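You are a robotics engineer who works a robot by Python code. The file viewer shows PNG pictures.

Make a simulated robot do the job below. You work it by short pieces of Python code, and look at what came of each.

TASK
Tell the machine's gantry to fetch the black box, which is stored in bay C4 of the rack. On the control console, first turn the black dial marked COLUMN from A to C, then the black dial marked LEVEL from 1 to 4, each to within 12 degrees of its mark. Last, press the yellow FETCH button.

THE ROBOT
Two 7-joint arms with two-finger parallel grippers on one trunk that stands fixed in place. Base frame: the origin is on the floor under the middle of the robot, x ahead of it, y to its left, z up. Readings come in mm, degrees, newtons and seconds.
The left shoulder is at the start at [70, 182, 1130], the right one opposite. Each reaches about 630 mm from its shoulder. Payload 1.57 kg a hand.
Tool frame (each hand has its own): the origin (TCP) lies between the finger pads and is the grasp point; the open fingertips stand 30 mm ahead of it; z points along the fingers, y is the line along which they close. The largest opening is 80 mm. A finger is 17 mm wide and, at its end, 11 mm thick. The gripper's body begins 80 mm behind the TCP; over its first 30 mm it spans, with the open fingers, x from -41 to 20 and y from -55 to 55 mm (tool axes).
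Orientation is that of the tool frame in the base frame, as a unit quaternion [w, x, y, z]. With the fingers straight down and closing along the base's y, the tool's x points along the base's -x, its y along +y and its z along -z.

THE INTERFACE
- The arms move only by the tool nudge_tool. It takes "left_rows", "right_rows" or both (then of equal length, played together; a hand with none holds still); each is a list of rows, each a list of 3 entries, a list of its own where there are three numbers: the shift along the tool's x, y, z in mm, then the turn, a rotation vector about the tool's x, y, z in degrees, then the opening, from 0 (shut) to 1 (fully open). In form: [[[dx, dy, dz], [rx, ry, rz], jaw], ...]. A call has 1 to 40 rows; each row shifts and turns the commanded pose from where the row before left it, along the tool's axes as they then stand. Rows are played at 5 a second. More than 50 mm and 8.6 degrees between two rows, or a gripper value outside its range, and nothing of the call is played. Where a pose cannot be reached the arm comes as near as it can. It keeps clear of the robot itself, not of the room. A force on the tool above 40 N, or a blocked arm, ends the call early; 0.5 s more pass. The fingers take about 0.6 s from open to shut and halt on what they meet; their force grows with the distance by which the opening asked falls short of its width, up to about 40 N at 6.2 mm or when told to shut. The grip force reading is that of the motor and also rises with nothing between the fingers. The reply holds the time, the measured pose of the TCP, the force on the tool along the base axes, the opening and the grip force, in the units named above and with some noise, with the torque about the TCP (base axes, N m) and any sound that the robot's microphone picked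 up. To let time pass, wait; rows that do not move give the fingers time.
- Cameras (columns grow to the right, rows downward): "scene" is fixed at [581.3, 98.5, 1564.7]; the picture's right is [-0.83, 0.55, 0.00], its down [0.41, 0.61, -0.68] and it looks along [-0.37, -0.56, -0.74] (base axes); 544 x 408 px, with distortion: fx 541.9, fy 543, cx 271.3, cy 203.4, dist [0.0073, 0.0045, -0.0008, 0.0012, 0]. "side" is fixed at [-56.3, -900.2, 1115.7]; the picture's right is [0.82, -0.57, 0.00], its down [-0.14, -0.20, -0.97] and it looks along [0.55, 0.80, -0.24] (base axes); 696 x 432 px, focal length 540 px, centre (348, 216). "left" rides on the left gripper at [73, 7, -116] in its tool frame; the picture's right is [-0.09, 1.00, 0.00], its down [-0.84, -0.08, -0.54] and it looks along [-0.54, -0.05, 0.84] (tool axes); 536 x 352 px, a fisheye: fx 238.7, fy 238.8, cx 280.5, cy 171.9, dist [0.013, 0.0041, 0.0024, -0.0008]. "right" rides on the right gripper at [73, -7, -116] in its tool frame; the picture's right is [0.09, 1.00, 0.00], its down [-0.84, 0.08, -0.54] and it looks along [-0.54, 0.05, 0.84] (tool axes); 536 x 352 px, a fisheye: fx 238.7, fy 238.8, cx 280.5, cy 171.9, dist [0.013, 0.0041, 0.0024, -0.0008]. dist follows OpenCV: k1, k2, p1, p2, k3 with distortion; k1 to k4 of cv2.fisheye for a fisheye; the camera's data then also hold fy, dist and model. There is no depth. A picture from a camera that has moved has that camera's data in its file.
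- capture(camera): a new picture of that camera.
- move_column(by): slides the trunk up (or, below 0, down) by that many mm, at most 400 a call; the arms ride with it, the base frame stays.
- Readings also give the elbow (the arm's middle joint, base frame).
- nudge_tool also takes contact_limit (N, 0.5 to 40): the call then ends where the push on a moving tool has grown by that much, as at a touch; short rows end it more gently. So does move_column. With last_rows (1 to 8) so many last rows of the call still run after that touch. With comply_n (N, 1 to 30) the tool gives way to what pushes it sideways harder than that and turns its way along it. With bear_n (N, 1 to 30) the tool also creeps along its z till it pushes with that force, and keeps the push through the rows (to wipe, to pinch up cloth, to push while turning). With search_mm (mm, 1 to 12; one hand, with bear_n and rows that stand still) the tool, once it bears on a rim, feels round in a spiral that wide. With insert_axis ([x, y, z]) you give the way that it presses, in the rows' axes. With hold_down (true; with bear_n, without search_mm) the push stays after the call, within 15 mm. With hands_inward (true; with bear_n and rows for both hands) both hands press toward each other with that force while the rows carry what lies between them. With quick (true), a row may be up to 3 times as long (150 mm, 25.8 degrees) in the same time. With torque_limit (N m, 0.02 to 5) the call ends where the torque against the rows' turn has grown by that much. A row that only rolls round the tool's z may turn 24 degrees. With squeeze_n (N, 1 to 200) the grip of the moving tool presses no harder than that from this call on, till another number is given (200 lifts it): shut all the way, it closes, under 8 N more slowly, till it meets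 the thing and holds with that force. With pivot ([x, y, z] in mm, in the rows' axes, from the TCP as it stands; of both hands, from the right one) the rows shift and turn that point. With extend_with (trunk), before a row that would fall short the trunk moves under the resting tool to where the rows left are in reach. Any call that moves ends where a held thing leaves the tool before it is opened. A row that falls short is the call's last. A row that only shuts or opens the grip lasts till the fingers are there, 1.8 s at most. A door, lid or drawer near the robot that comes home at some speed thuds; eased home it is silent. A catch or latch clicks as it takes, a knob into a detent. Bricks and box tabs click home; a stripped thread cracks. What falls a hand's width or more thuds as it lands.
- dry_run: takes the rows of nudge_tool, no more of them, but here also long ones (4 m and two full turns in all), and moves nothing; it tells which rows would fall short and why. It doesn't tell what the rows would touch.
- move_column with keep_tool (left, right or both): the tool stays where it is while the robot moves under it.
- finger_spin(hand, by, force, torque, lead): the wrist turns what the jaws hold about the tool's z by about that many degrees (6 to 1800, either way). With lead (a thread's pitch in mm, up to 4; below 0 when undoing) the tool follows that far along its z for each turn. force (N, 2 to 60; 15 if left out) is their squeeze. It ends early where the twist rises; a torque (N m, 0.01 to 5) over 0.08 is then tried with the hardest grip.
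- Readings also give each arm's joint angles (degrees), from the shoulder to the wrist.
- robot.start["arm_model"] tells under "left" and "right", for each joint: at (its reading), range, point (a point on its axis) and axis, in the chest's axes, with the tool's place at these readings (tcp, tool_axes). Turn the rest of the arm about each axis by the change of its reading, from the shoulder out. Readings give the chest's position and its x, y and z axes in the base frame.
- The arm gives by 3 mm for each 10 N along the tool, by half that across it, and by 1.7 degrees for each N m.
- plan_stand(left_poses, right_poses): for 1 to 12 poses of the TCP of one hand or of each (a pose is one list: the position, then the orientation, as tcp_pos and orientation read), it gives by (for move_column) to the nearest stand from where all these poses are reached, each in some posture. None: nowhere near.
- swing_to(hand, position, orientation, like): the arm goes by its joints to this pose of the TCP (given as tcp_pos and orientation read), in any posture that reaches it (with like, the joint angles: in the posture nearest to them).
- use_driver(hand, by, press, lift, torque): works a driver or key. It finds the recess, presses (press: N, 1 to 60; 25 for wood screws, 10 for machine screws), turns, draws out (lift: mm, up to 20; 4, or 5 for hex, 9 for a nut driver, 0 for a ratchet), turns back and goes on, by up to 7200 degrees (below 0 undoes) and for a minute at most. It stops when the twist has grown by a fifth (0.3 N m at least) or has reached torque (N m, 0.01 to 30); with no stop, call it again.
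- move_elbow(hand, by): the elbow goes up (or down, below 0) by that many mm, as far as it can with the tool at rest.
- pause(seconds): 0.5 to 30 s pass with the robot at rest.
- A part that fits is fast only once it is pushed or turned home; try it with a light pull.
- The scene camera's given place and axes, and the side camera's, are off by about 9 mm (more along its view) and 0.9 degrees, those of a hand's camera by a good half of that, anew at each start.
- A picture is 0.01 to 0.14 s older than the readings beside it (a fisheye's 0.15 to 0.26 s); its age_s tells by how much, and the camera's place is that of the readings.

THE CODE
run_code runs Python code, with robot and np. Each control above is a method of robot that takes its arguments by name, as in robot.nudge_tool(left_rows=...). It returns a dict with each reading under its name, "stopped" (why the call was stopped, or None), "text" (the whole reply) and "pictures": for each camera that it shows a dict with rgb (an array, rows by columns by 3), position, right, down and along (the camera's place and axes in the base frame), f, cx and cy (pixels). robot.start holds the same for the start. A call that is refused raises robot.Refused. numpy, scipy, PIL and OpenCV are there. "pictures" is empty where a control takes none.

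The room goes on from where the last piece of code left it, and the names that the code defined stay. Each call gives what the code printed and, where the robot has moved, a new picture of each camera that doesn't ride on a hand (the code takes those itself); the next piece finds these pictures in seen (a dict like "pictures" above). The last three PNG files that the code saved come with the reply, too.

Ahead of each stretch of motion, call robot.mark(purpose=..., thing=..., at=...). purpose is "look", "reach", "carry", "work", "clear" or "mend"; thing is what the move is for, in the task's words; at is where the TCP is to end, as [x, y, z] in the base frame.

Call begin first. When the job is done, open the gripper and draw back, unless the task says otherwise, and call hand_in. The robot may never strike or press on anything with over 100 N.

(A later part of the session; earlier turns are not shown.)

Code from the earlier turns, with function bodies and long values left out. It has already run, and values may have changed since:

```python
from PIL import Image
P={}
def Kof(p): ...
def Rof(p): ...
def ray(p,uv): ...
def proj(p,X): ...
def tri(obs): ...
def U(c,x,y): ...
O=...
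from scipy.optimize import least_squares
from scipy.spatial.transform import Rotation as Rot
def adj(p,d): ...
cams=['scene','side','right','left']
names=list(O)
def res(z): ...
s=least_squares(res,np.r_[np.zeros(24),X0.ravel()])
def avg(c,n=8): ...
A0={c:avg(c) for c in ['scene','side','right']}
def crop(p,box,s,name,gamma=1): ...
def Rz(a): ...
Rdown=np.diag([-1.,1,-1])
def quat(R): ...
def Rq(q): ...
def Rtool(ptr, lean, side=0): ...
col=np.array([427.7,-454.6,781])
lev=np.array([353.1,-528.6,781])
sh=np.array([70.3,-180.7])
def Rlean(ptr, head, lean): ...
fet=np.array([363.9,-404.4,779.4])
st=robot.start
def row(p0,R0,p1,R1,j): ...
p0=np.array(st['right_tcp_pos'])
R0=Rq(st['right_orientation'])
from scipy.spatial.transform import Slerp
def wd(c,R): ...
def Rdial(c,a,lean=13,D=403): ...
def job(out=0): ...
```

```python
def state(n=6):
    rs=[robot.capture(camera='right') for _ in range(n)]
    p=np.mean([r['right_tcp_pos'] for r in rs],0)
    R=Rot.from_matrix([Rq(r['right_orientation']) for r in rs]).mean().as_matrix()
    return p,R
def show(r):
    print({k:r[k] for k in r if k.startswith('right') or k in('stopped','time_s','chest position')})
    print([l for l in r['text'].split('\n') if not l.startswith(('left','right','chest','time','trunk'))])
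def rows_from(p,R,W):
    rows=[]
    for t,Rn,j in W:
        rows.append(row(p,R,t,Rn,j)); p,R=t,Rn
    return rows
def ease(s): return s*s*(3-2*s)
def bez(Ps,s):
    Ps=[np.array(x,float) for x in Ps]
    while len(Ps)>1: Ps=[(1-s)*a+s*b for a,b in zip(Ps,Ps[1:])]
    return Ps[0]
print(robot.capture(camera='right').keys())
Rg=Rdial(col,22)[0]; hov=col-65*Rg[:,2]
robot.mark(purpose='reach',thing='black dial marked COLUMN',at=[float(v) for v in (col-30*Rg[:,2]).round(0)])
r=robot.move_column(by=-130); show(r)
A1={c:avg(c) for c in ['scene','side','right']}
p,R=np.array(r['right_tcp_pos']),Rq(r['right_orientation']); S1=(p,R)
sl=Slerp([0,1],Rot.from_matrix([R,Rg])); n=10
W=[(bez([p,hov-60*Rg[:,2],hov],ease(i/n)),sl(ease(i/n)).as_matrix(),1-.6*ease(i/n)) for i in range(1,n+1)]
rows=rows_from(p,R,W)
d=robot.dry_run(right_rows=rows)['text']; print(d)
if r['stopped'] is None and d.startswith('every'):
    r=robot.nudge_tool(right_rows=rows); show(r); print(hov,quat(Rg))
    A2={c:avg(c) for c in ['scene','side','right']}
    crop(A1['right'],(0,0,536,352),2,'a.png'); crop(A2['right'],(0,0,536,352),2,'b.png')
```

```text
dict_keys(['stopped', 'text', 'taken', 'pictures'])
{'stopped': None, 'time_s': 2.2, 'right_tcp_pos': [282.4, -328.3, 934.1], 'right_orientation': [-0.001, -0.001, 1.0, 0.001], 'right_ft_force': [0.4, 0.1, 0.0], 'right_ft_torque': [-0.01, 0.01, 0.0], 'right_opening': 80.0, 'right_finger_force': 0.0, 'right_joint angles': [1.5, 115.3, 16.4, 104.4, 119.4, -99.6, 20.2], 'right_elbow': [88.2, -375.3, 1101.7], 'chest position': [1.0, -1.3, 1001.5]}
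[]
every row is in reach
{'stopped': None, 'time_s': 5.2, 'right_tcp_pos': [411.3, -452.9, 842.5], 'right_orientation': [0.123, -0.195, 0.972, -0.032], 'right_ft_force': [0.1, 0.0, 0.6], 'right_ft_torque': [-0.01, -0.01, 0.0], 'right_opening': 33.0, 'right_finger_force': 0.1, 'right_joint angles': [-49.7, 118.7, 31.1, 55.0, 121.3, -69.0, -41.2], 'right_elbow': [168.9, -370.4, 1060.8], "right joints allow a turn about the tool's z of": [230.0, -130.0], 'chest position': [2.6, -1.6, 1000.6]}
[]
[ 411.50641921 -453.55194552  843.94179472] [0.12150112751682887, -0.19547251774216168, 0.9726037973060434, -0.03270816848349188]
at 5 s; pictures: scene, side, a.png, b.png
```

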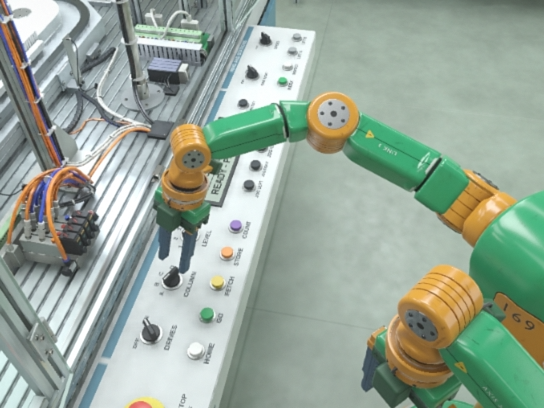

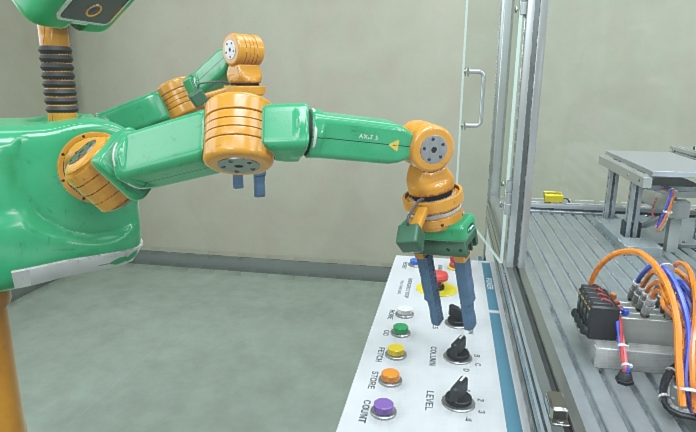

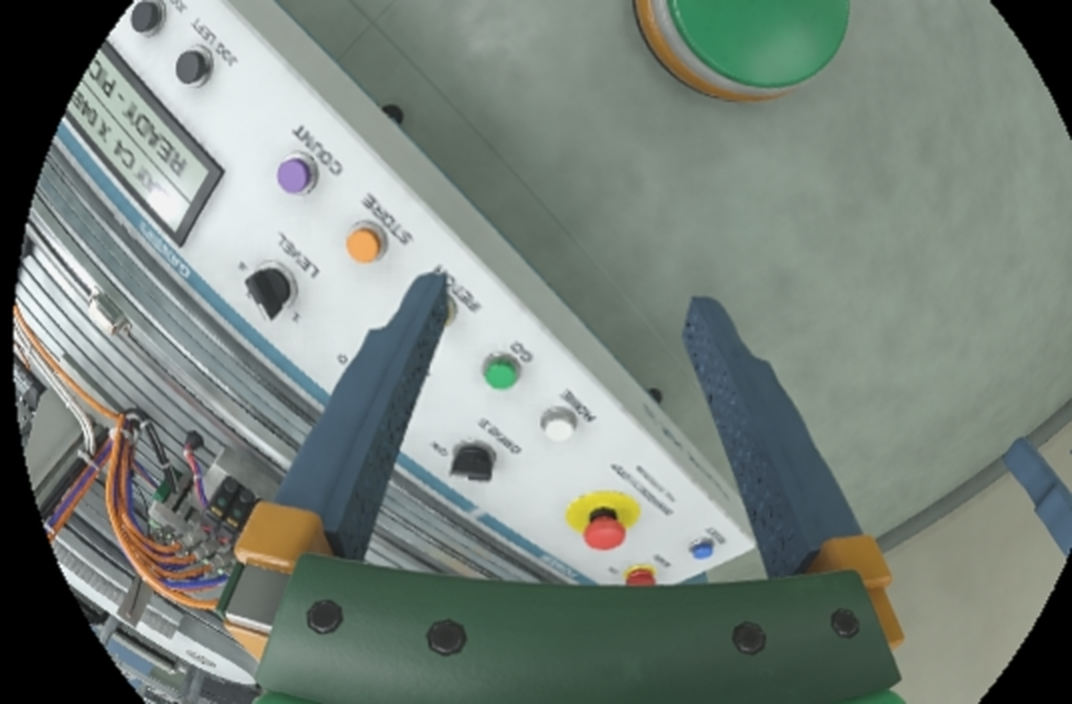

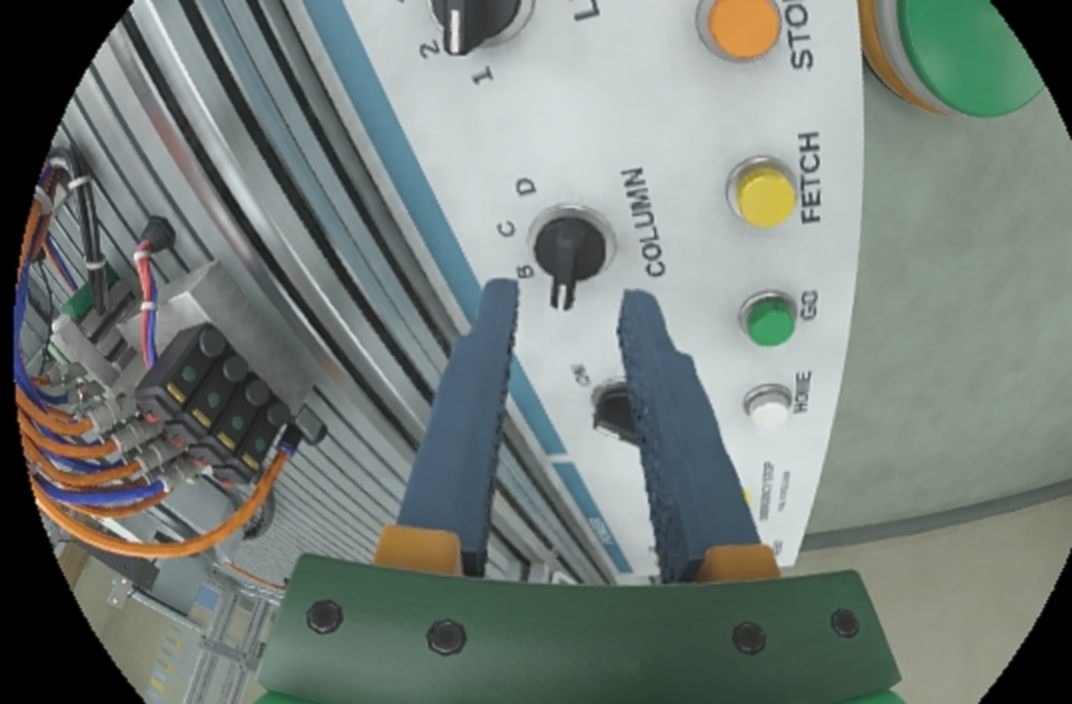

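```python
cmd=(hov.copy(),Rg.copy())
S2=(np.array(r['right_tcp_pos']),Rq(r['right_orientation']))
from PIL import ImageDraw
def circ(c,rad,z): 
    t=np.linspace(0,2*np.pi,40); return np.c_[c[0]+rad*np.cos(t),c[1]+rad*np.sin(t),np.full(40,z)]
def bar(c,a,z,L=16.5,w=4):
    return np.array([[c[0],c[1],z]+Rz(a)@[x,y,0] for x,y in((L,w),(L,-w),(-L,-w),(-L,w),(L,w))])
def tips(S,op):
    return [np.array([S[0]+S[1]@[x,sg*(op/2+y),30] for x,y in((8.5,0),(8.5,11),(-8.5,11),(-8.5,0),(8.5,0))]) for sg in(1,-1)]
def over(p,box,s,name,curves,gamma=.7):
    im=crop(p,box,s,name,gamma); d=ImageDraw.Draw(im)
    for cu in curves:
        uv=(proj(p,cu)-box[:2]+.5)*s-.5; d.line([tuple(x) for x in uv],fill=(255,0,0),width=1)
    im.save(name)
dl=s.x[:24].reshape(4,6)
cur=[circ(col,19.5,768),circ(col,15,776),bar(col,22,793),circ(fet,12,779.4)]+tips(S2,33)
over(adj(A2['right'],dl[2]),(225,70,410,190),6,'a.png',cur)
over(adj(A2['side'],dl[1]),(415,295,495,380),11,'b.png',cur)
over(adj(A2['scene'],dl[0]),(145,235,210,305),13,'c.png',cur)
```

```text
at 5 s; pictures: a.png, b.png, c.png
```

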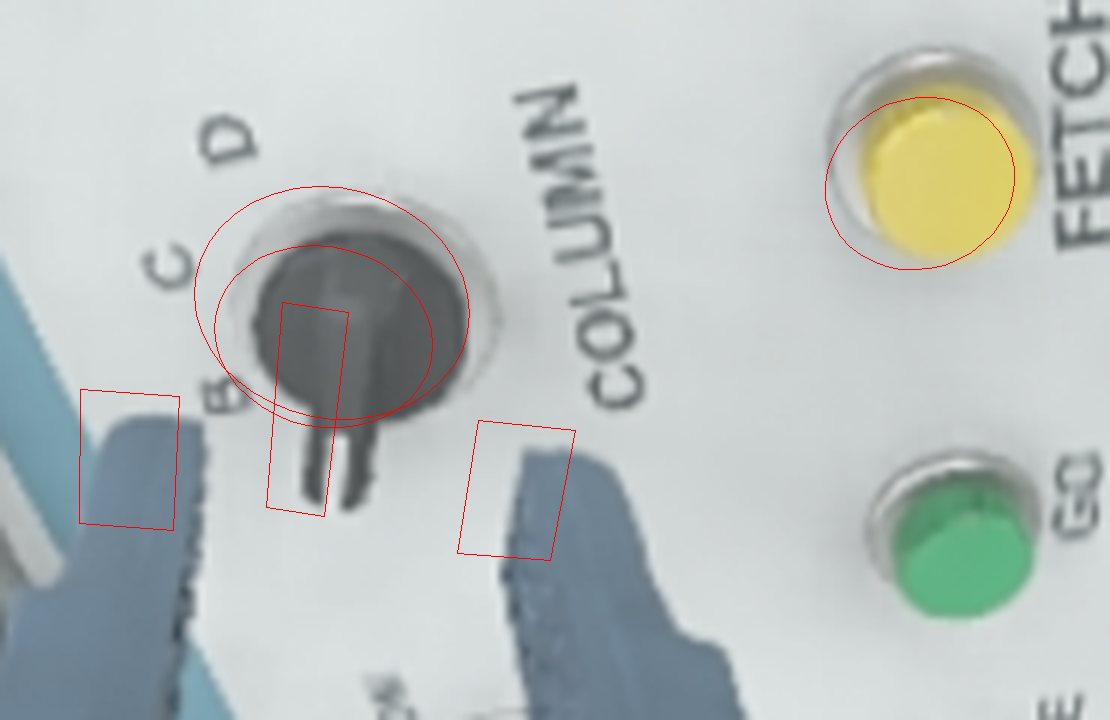

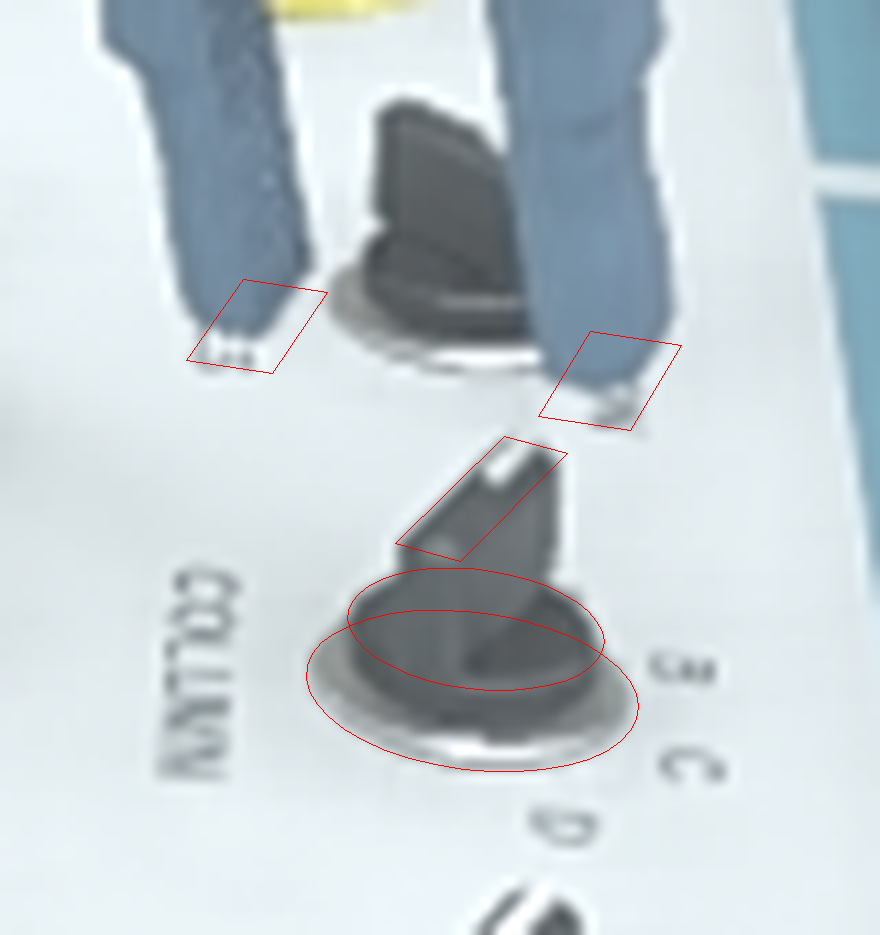

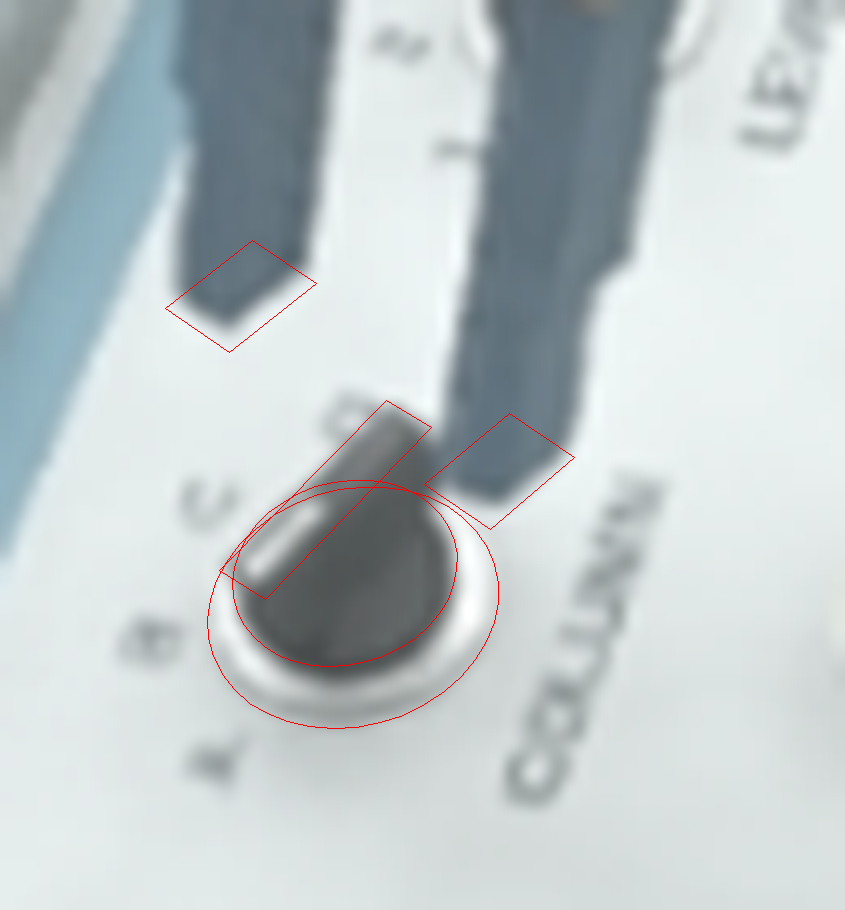

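```python
def Ub(b,x,y): return (b[0]+(x+.5)/b[2]-.5,b[1]+(y+.5)/b[2]-.5)
obs=[]
for k,v in O.items():
    for c,uv in v.items(): obs.append((k,c,P[c],U(c,*uv),.8 if k.endswith(('tip','tail')) else .4))
for k,uv in dict(yellow=(953,184),green=(963,569),col_ring=(365,312),D=(228,141),C=(168,266),B=(226,397),col_tip=(333,507)).items(): obs.append((k,'right',A2['right'],Ub((225,70,6),*uv),.9))
for k,uv in {'orange':(744,26),'white':(770,411),'1':(482,76),'2':(429,48),'lev_tip':(454,53)}.items(): obs.append((k,'right',A2['right'],Ub((0,0,2),*uv),.9))
for k,uv in {'purple':(292,176),'orange':(363,245),'green':(501,375),'white':(559,427),'4':(242,266),'1':(296,317),'D':(342,359),'lev_tip':(271,319)}.items(): obs.append((k,'right',A1['right'],Ub((0,0,2),*uv),.7))
def adjc(p,d):
    q=dict(p); M=Rof(p); q['position']=p['position']+M@d[:3]
    M2=M@Rot.from_rotvec(np.radians(d[3:])).as_matrix()
    q['right'],q['down'],q['along']=M2.T; return q
# finger corners: (cam,pic,S,opening,sx,sy,outer,uv)
fo=[('right',A2['right'],S2,33,1,-1,0,Ub((225,70,6),203,420)),('right',A2['right'],S2,33,1,1,0,Ub((225,70,6),523,451)),
    ('right',A1['right'],S1,80,1,-1,0,Ub((0,0,2),446,274)),('right',A1['right'],S1,80,1,1,0,Ub((0,0,2),692,296)),
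    ('scene',A2['scene'],S2,33,-1,-1,0,Ub((145,235,13),228,329)),('scene',A2['scene'],S2,33,1,-1,0,Ub((145,235,13),308,264)),
    ('side',A2['side'],S2,33,-1,1,0,Ub((415,295,11),314,268)),('side',A2['side'],S2,33,1,1,0,Ub((415,295,11),260,340)),('side',A2['side'],S2,33,1,-1,0,Ub((415,295,11),545,382))]
def res2(z):
    r=[];D={c:z[6*i:6*i+6] for i,c in enumerate(cams)}
    for i,c in enumerate(cams):
        sc=1 if i<2 else .6; r+=list(D[c][:3]/(5.5*sc))+list(D[c][3:]/(.55*sc))
    f=z[24:27]; r+=list(f/[1.5,1.5,1.5]); X=dict(zip(names,z[27:].reshape(-1,3)))
    for k,c,p,uv,sg in obs: r+=list((proj(adjc(p,D[c]),X[k])[0]-uv)/sg)
    for c,p,S,op,sx,sy,ou,uv in fo:
        r+=list((proj(adjc(p,D[c]),S[0]+S[1]@[sx*(8.5+f[0]),sy*(op/2+f[1]),30+f[2]])[0]-uv)/.6)
    return np.array(r)
s2=least_squares(res2,np.r_[np.zeros(27),s.x[24:]],loss='soft_l1')
print(s2.cost,s2.x[:24].reshape(4,6).round(2),s2.x[24:27],np.abs(s2.fun).max())
X2=dict(zip(names,s2.x[27:].reshape(-1,3))); DD={c:s2.x[6*i:6*i+6] for i,c in enumerate(cams)}
for k in names: print(k,X2[k].round(1))
c2=X2['col_ring']; zt=X2['yellow'][2]
cur=[circ(c2,19,c2[2]),circ(c2,14.5,zt-3),bar(c2,22,zt+14,15.5,3.8),circ(X2['yellow'],11,zt)]+tips(S2,33)
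over(adjc(A2['right'],DD['right']),(225,70,410,190),6,'a.png',cur)
over(adjc(A2['side'],DD['side']),(415,295,495,380),11,'b.png',cur)
over(adjc(A2['scene'],DD['scene']),(145,235,210,305),13,'c.png',cur)
```

```text
24.377002943140518 [[-2.550e+00 -1.000e+00  1.115e+01 -3.200e-01  1.000e-02  2.000e-02]
 [ 4.710e+00 -9.600e-01  8.700e-01 -8.000e-02 -2.000e-01 -2.200e-01]
 [-4.980e+00 -4.030e+00  5.050e+00  9.000e-02  7.000e-01 -2.000e-02]
 [ 2.030e+00  3.900e-01  8.000e-02  1.100e-01  1.000e-01 -3.600e-01]] [-0.88844197  0.88412888 -0.75307912] 2.1150690633502434
purple [ 272.4 -495.6  777.2]
orange [ 318.3 -450.2  776.6]
yellow [ 363.7 -404.8  776.7]
green [ 409.3 -359.1  776.4]
white [ 454.8 -313.8  776.4]
lev_ring [ 353.5 -528.1  765.7]
col_ring [ 427.8 -453.8  765.8]
drv_ring [ 502.1 -380.   765.6]
2 [ 379.  -537.5  764.7]
3 [ 362.8 -554.   764.7]
4 [ 340.3 -556.3  765.5]
1 [ 380.5 -515.1  765.9]
B [ 452.8 -464.3  764.3]
C [ 436.1 -481.1  764.6]
D [ 413.9 -482.3  764.9]
lev_tip [ 368.4 -521.9  791.2]
col_tip [ 441.7 -448.3  790.8]
lev_tail [ 339.1 -534.4  789.7]
col_tail [ 412.9 -460.4  789.7]
at 5 s; pictures: a.png, b.png, c.png
```

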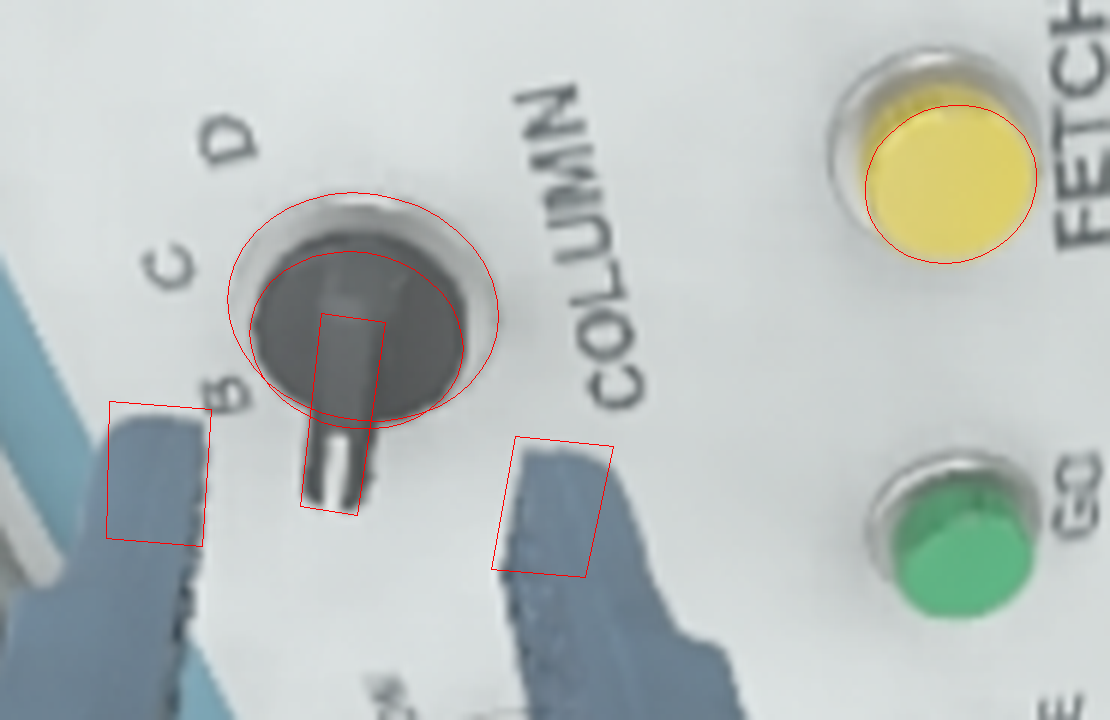

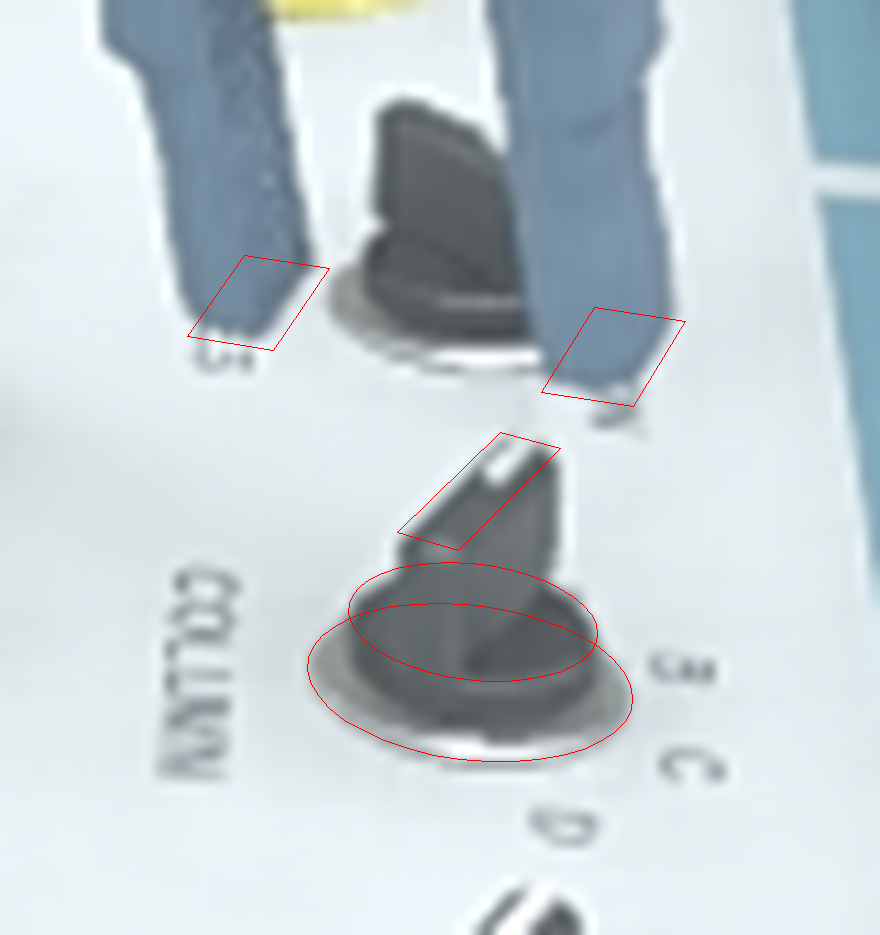

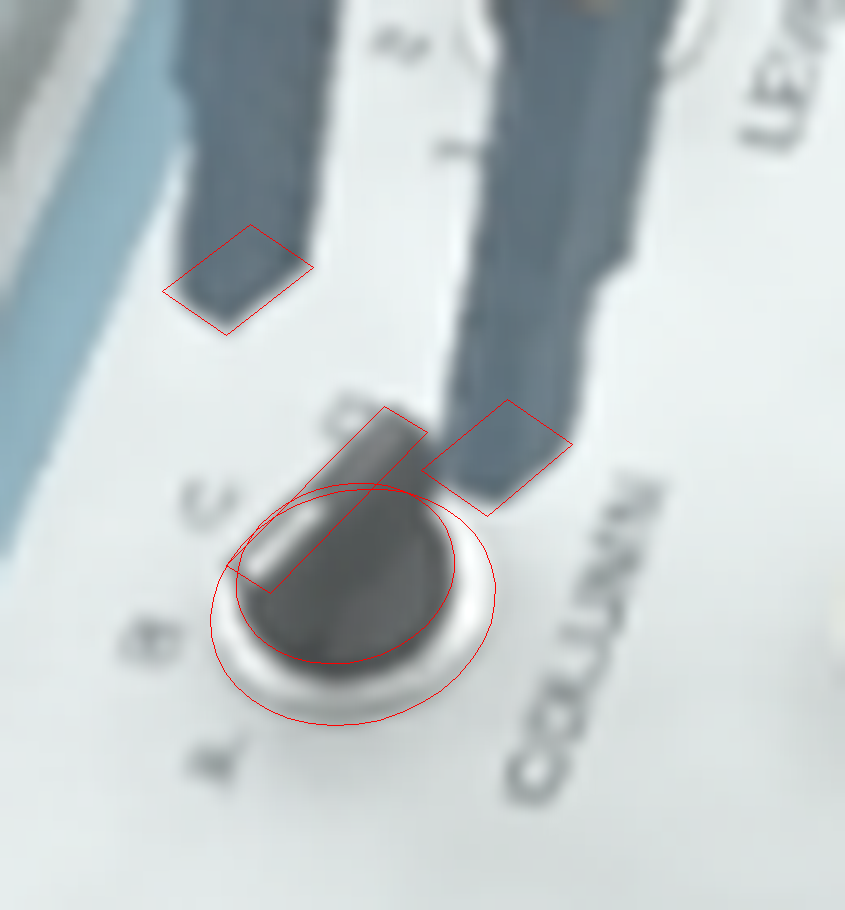

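```python
colp=np.array([427.7,-453.9,784.7]); levp=np.array([353.6,-528.1,784.7]); PZ=24.7
def dialpose(c,a):
    R=Rdial(c,a)[0]; return c-PZ*R[:,2],R
t,Rg=dialpose(colp,22.4)
p,R=S2; sl=Slerp([0,1],Rot.from_matrix([R,Rg]))
W=[(p+(t-p)*f,sl(f).as_matrix(),.4-.15*f) for f in(.15,.3,.45,.6,.75,.9,1)]
robot.mark(purpose='reach',thing='black dial marked COLUMN',at=[float(v) for v in t.round(1)])
r=robot.nudge_tool(right_rows=rows_from(p,R,W),contact_limit=6); show(r); print(t,quat(Rg))
if r['stopped'] is None:
    r=robot.nudge_tool(right_rows=[[[0,0,0],[0,0,0],0]]*3,squeeze_n=16); show(r)
A3={c:avg(c,4) for c in ['scene','side','right']}
crop(A3['right'],(200,70,380,220),5,'a.png',.7);crop(A3['side'],(415,295,495,380),9,'b.png',.7)
```

```text
{'stopped': None, 'time_s': 7.2, 'right_tcp_pos': [420.0, -453.1, 810.6], 'right_orientation': [0.121, -0.197, 0.972, -0.033], 'right_ft_force': [0.6, -0.4, -0.5], 'right_ft_torque': [0.0, -0.01, -0.03], 'right_opening': 22.0, 'right_finger_force': 0.0, 'right_joint angles': [-59.8, 120.6, 33.4, 51.0, 125.2, -63.7, -43.8], 'right_elbow': [183.8, -366.5, 1045.4], "right joints allow a turn about the tool's z of": [230.0, -130.0], 'chest position': [2.7, -1.6, 1000.6]}
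[]
[ 421.53695104 -453.5280702   808.61586285] [0.12168472034583896, -0.19890400731918356, 0.9718868113923468, -0.032650429527681955]
{'stopped': None, 'time_s': 8.5, 'right_tcp_pos': [421.7, -455.5, 810.2], 'right_orientation': [0.123, -0.197, 0.972, -0.033], 'right_ft_force': [3.4, -4.7, -0.3], 'right_mean force': [2.21, -3.24, 0.58], 'right_ft_torque': [0.06, 0.0, -0.08], 'right_opening': 10.3, 'right_finger_force': 21.6, 'right_joint angles': [-59.2, 120.4, 33.3, 51.4, 124.9, -63.6, -43.5], 'right_elbow': [183.7, -363.5, 1047.7], "right joints allow a turn about the tool's z of": [230.0, -130.0], 'chest position': [3.8, -3.6, 1001.5]}
[]
at 9 s; pictures: scene, side, a.png, b.png
```

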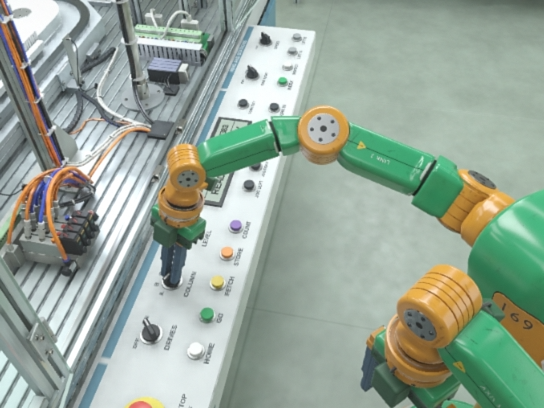

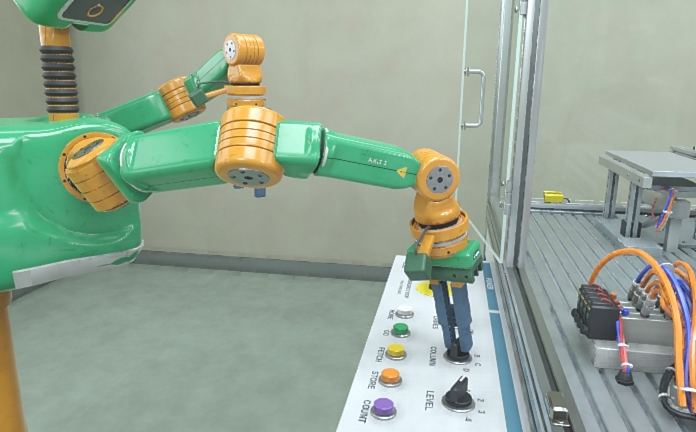

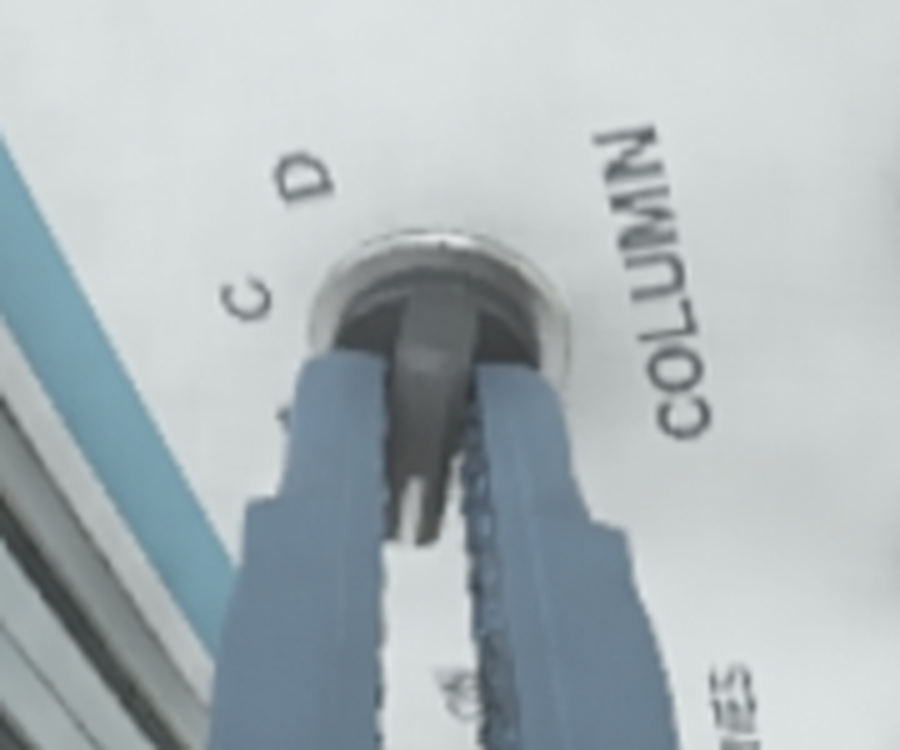

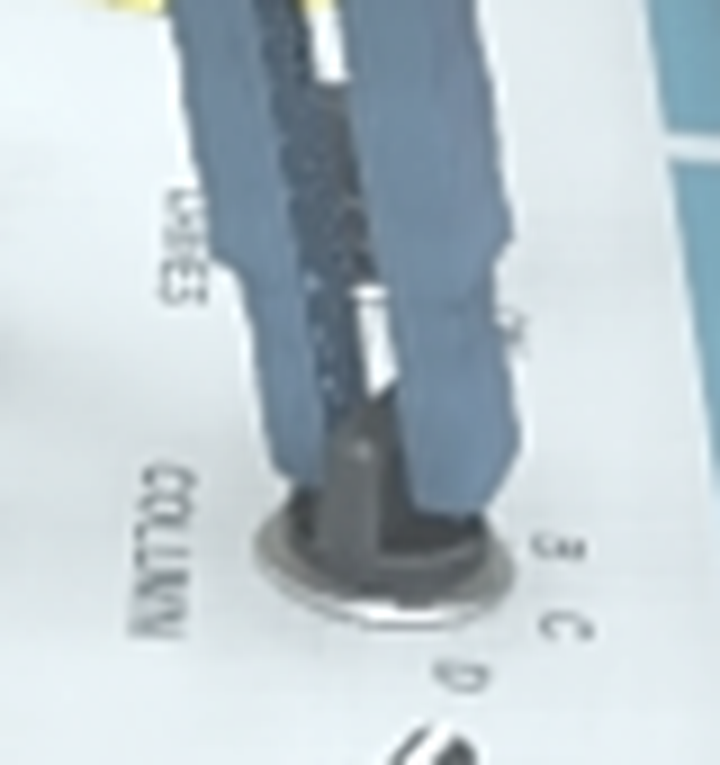

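```python
def trap(n):
    w=np.ones(n); w[0]=w[-1]=.5; return np.cumsum(w)/w.sum()
p=np.array([420.5,-453.3,810.3]); R=Rg
ca=np.array([428.2,-455.1,786.0])
W=[(*dialpose(ca,22.4-90*f),0) for f in trap(13)]
robot.mark(purpose='work',thing='black dial marked COLUMN',at=[float(v) for v in W[-1][0].round(1)])
r=robot.nudge_tool(right_rows=rows_from(p,R,W),torque_limit=.6); show(r); print(W[-1][0],quat(W[-1][1]))
cmd=W[-1][:2]
A4={c:avg(c,4) for c in ['scene','side','right']}
crop(A4['right'],(0,0,536,352),2,'a.png',.7);crop(A4['side'],(415,295,495,380),9,'b.png',.7);crop(A4['scene'],(140,240,210,310),10,'c.png',.7)
```

```text
{'stopped': None, 'time_s': 11.7, 'right_tcp_pos': [426.4, -451.9, 810.5], 'right_orientation': [0.1, 0.555, 0.824, -0.054], 'right_ft_force': [-1.6, 2.9, -2.2], 'right_ft_torque': [-0.1, 0.25, 0.07], 'right_opening': 9.1, 'right_finger_force': 16.8, 'right_joint angles': [-60.1, 133.9, 19.9, 49.4, 128.3, -63.3, 54.1], 'right_elbow': [217.3, -335.1, 1062.3], "right joints allow a turn about the tool's z of": [130.0, -230.0], 'chest position': [3.6, -2.4, 1000.2]}
['heard: click, click']
[ 425.24169581 -450.30957444  810.04974551] [0.10450006949758214, 0.5543989191734857, 0.8243050358552874, -0.047358016828040694]
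at 12 s; pictures: scene, side, a.png, b.png, c.png
```

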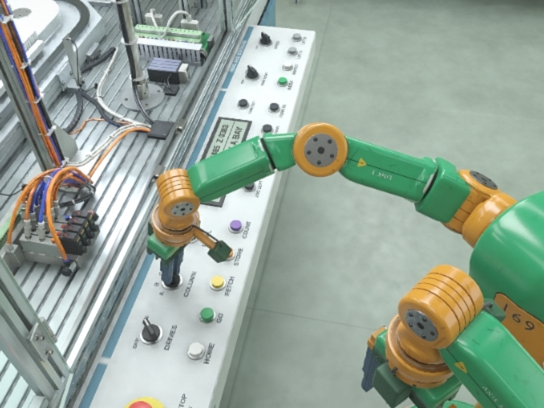

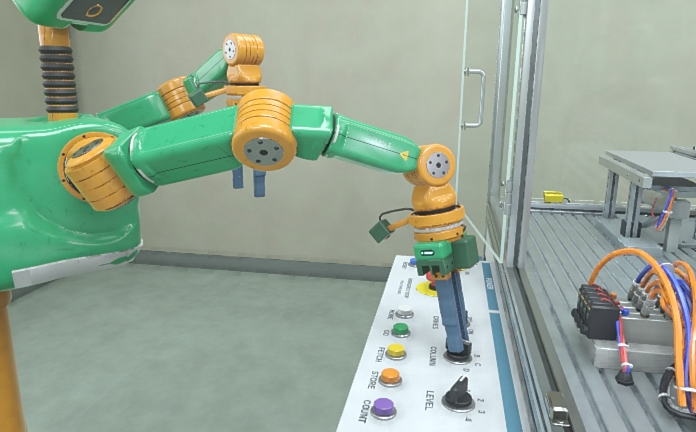

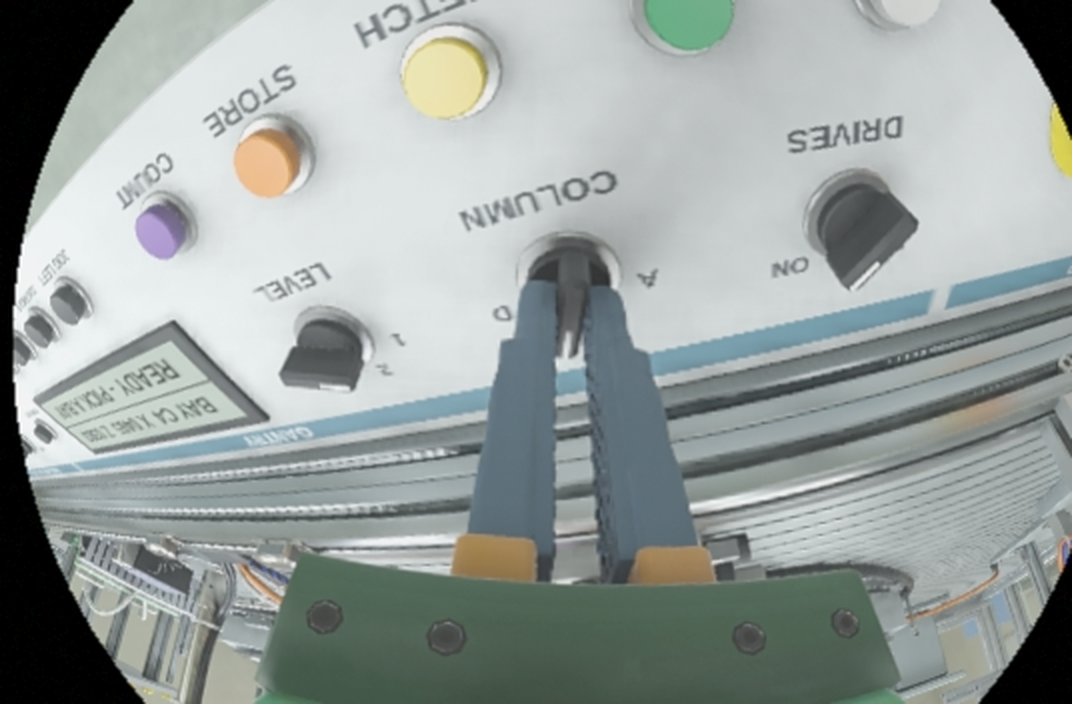

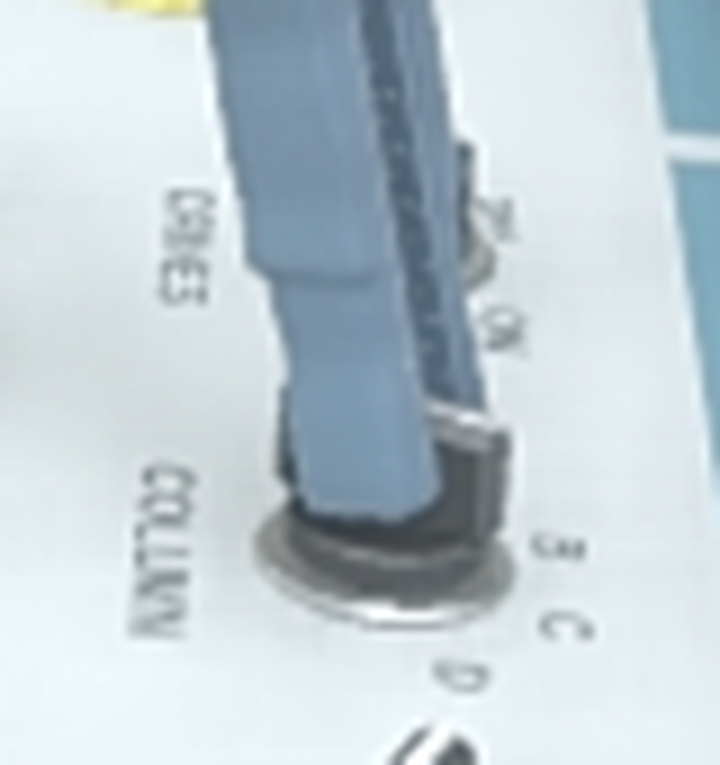

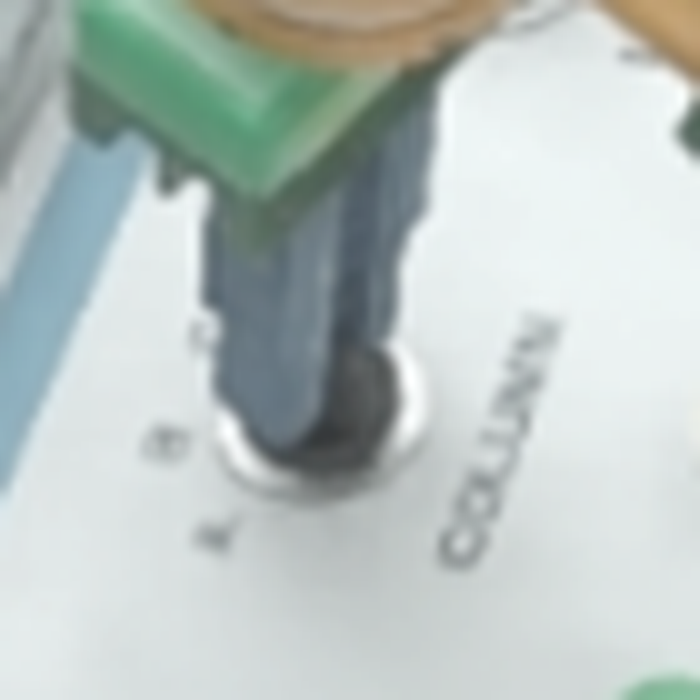

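```python
def cur(r): return np.array(r['right_tcp_pos']),Rq(r['right_orientation'])
p,R=cur(r)
up=p-24*R[:,2]
robot.mark(purpose='clear',thing='black dial marked COLUMN',at=[float(v) for v in up.round(1)])
r=robot.nudge_tool(right_rows=[[[0,0,0],[0,0,0],.3],[[0,0,-9],[0,0,0],.3],[[0,0,-15],[0,0,0],.3]]); show(r)
p,R=cur(r)
la=np.array([353.9,-528.7,785.3])
t,Rg=dialpose(la,22.4); hov=t-24*Rg[:,2]
sl=Slerp([0,1],Rot.from_matrix([R,Rg]))
tip0=p+30*R[:,2]; tip1=hov+30*Rg[:,2]
W=[]
for f in trap(12):
    Rn=sl(f).as_matrix(); W.append((bez([tip0,(tip0+tip1)/2+[-6,6,26],tip1],f)-30*Rn[:,2],Rn,.3))
rows=rows_from(p,R,W); d=robot.dry_run(right_rows=rows)['text']; print(d,max(np.linalg.norm(x[1]) for x in rows))
if r['stopped'] is None and d.startswith('every'):
    robot.mark(purpose='reach',thing='black dial marked LEVEL',at=[float(v) for v in t.round(1)])
    r=robot.nudge_tool(right_rows=rows); show(r); print(hov,quat(Rg))
    S5=cur(r); A5={c:avg(c,5) for c in ['scene','side','right']}
    cu=[circ(levp,19,765.7),bar(levp,22.4,790.5,15.5,3.8),circ(colp,19,765.7),bar(colp,-67.6,790.5,15.5,3.8)]+tips(S5,r['right_opening'])
    over(adjc(A5['right'],DD['right']),(215,70,410,260),5,'a.png',cu)
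    over(adjc(A5['side'],DD['side']),(415,325,495,425),9,'b.png',cu)
    over(adjc(A5['scene'],DD['scene']),(145,200,225,305),9,'c.png',cu)
```

```text
{'stopped': None, 'time_s': 12.9, 'right_tcp_pos': [423.6, -446.8, 832.7], 'right_orientation': [0.104, 0.555, 0.824, -0.048], 'right_ft_force': [-0.7, -0.1, 0.8], 'right_ft_torque': [0.03, -0.01, -0.03], 'right_opening': 23.9, 'right_finger_force': 0.1, 'right_joint angles': [-53.9, 133.6, 18.7, 53.0, 126.7, -65.6, 55.8], 'right_elbow': [209.3, -332.4, 1075.7], "right joints allow a turn about the tool's z of": [130.0, -230.0], 'chest position': [3.3, -2.3, 1000.2]}
[]
every row is in reach 8.228995487233798
{'stopped': None, 'time_s': 15.7, 'right_tcp_pos': [340.5, -526.4, 832.2], 'right_orientation': [0.124, -0.203, 0.97, -0.043], 'right_ft_force': [-0.7, 0.8, -0.4], 'right_ft_torque': [0.01, 0.01, 0.01], 'right_opening': 23.9, 'right_finger_force': 0.2, 'right_joint angles': [-36.1, 106.4, 19.8, 49.7, 118.3, -72.0, -58.3], 'right_elbow': [129.3, -389.6, 1042.7], "right joints allow a turn about the tool's z of": [240.0, -110.0], 'chest position': [1.9, -1.8, 1000.0]}
[]
[ 341.29134648 -526.85738957  832.30336843] [0.12405067893319245, -0.20016280905226827, 0.9708324441052077, -0.04506267192730448]
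at 16 s; pictures: scene, side, a.png, b.png, c.png
```

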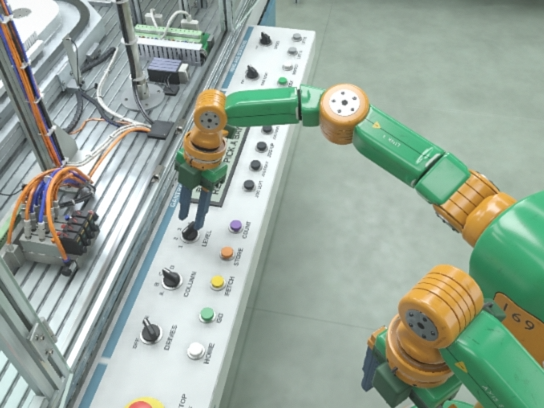

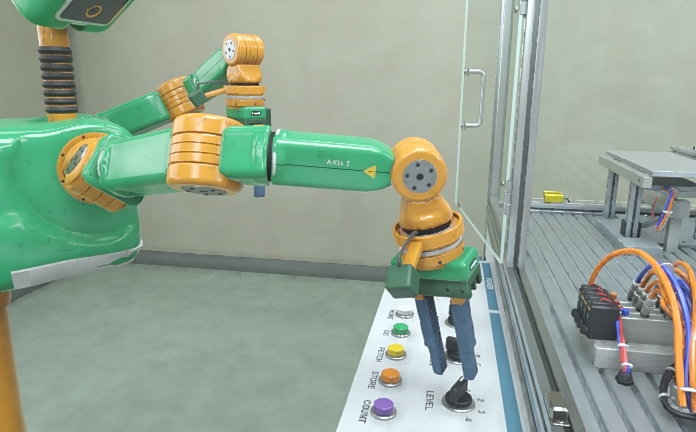

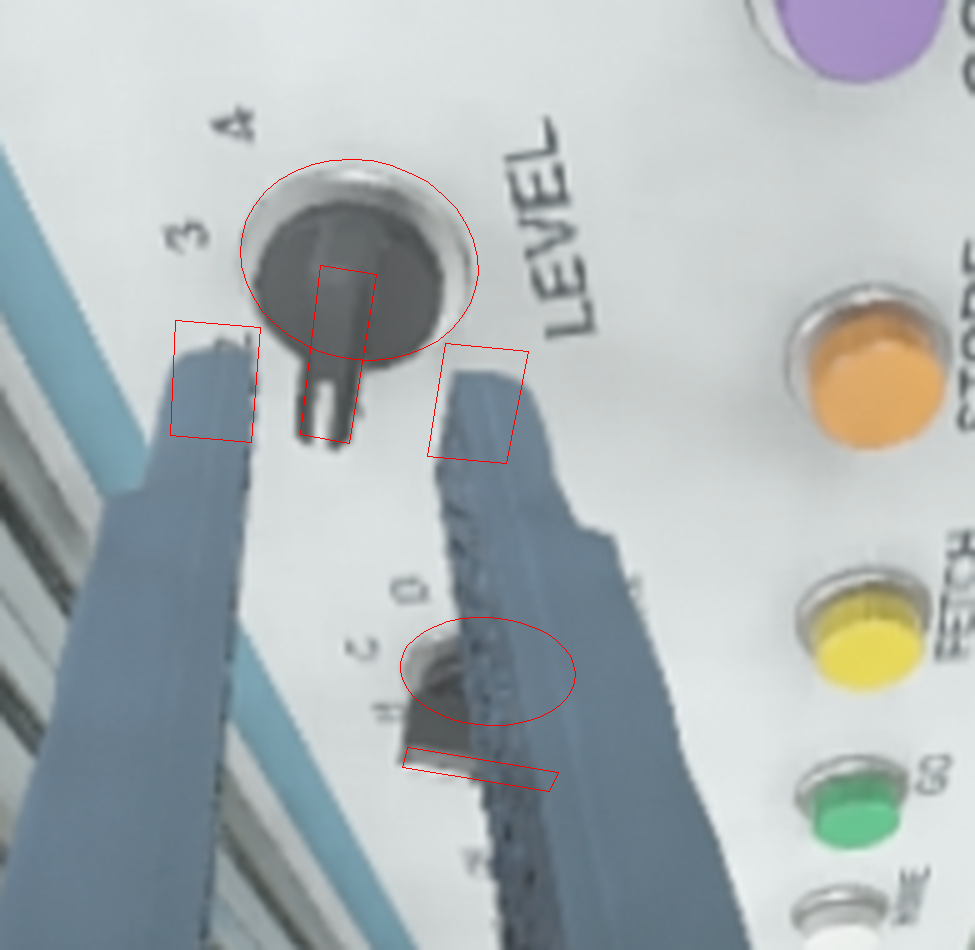

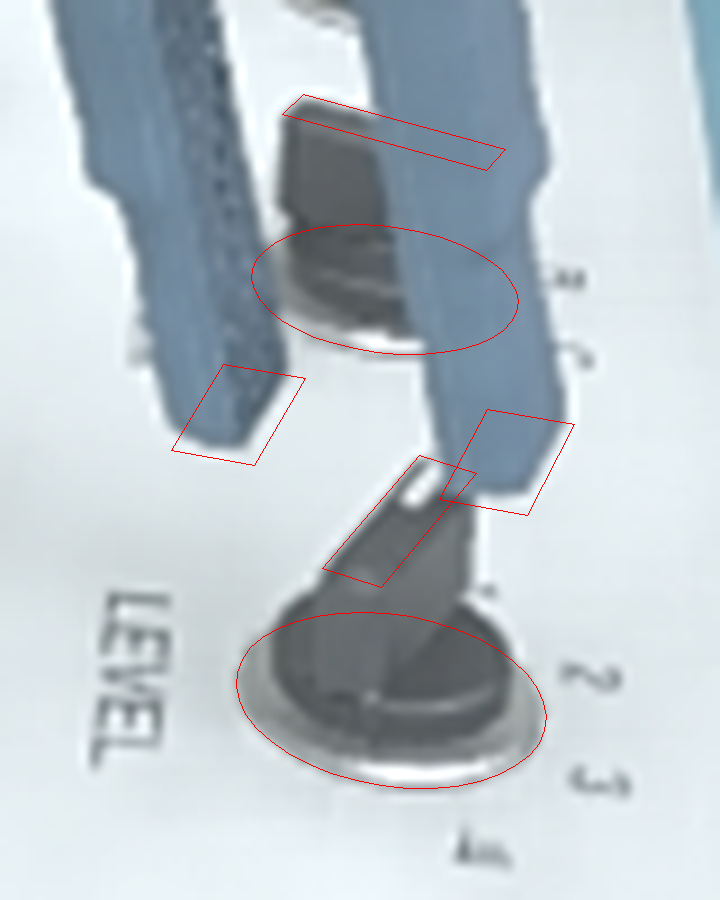

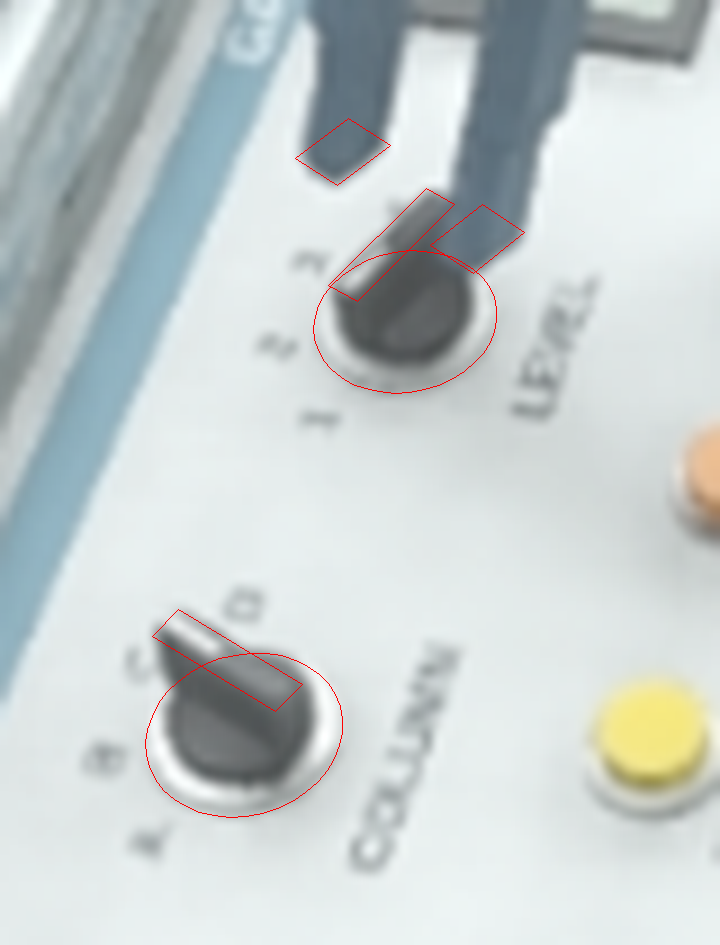

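```python
la=np.array([354.2,-528.6,784.9])
t,Rg=dialpose(la,22.4)
p,R=S5; p=(p+hov)/2; sl=Slerp([0,1],Rot.from_matrix([R,Rg])); R=sl(.5).as_matrix(); sl=Slerp([0,1],Rot.from_matrix([R,Rg]))
W=[(p+(t-p)*f,sl(f).as_matrix(),.3) for f in(.2,.4,.6,.8,1)]
robot.mark(purpose='reach',thing='black dial marked LEVEL',at=[float(v) for v in t.round(1)])
r=robot.nudge_tool(right_rows=rows_from(p,R,W),contact_limit=6); show(r); print(t,quat(Rg))
if r['stopped'] is None:
    r=robot.nudge_tool(right_rows=[[[0,0,0],[0,0,0],0]]*2,squeeze_n=16); show(r)
    if r['stopped'] is None and 7<r['right_opening']<13 and np.linalg.norm(r['right_ft_force'])<9:
        W=[(*dialpose(la,22.4-134.5*f),0) for f in trap(18)]
        robot.mark(purpose='work',thing='black dial marked LEVEL',at=[float(v) for v in W[-1][0].round(1)])
        r=robot.nudge_tool(right_rows=rows_from(t,Rg,W),torque_limit=.6); show(r); print(W[-1][0],quat(W[-1][1]))
A6={c:avg(c,4) for c in ['scene','side','right']}
crop(A6['right'],(0,0,536,352),2,'a.png',.7);crop(A6['side'],(415,325,495,425),8,'b.png',.7)
```

```text
{'stopped': None, 'time_s': 17.6, 'right_tcp_pos': [347.7, -528.6, 809.8], 'right_orientation': [0.123, -0.199, 0.971, -0.047], 'right_ft_force': [-0.6, -0.6, 0.4], 'right_ft_torque': [0.01, -0.02, 0.03], 'right_opening': 23.9, 'right_finger_force': 0.1, 'right_joint angles': [-45.4, 107.5, 21.9, 48.0, 122.8, -66.8, -59.4], 'right_elbow': [137.5, -387.2, 1037.0], "right joints allow a turn about the tool's z of": [240.0, -110.0], 'chest position': [1.9, -1.7, 1000.0]}
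[]
[ 347.80555352 -527.66665773  808.73967127] [0.12404562241274157, -0.20016014207011465, 0.9708348758978764, -0.045036039202640904]
{'stopped': None, 'time_s': 19.0, 'right_tcp_pos': [348.4, -528.9, 809.0], 'right_orientation': [0.124, -0.199, 0.971, -0.043], 'right_ft_force': [0.7, -4.2, 0.5], 'right_mean force': [0.74, -1.16, 0.24], 'right_ft_torque': [0.11, 0.02, -0.03], 'right_opening': 10.3, 'right_finger_force': 20.6, 'right_joint angles': [-45.3, 107.5, 22.0, 47.8, 123.0, -67.1, -59.6], 'right_elbow': [137.5, -387.2, 1037.0], "right joints allow a turn about the tool's z of": [240.0, -110.0], 'chest position': [3.6, -2.9, 1000.8]}
[]
{'stopped': None, 'time_s': 23.1, 'right_tcp_pos': [353.3, -524.8, 808.8], 'right_orientation': [0.11, 0.827, 0.548, -0.066], 'right_ft_force': [1.8, -5.5, 3.0], 'right_ft_torque': [-0.08, 0.31, 0.02], 'right_opening': 10.3, 'right_finger_force': 19.0, 'right_joint angles': [-51.2, 127.0, 3.2, 50.3, 130.9, -62.6, 87.5], 'right_elbow': [185.6, -357.3, 1061.5], "right joints allow a turn about the tool's z of": [90.0, -260.0], 'chest position': [3.1, -2.8, 1000.5]}
['heard: click, click, click']
[ 353.72022785 -522.40829391  808.80653874] [0.11069329986922055, 0.8264680487147497, 0.5485331307877166, -0.06171679063207089]
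at 23 s; pictures: scene, side, a.png, b.png
```

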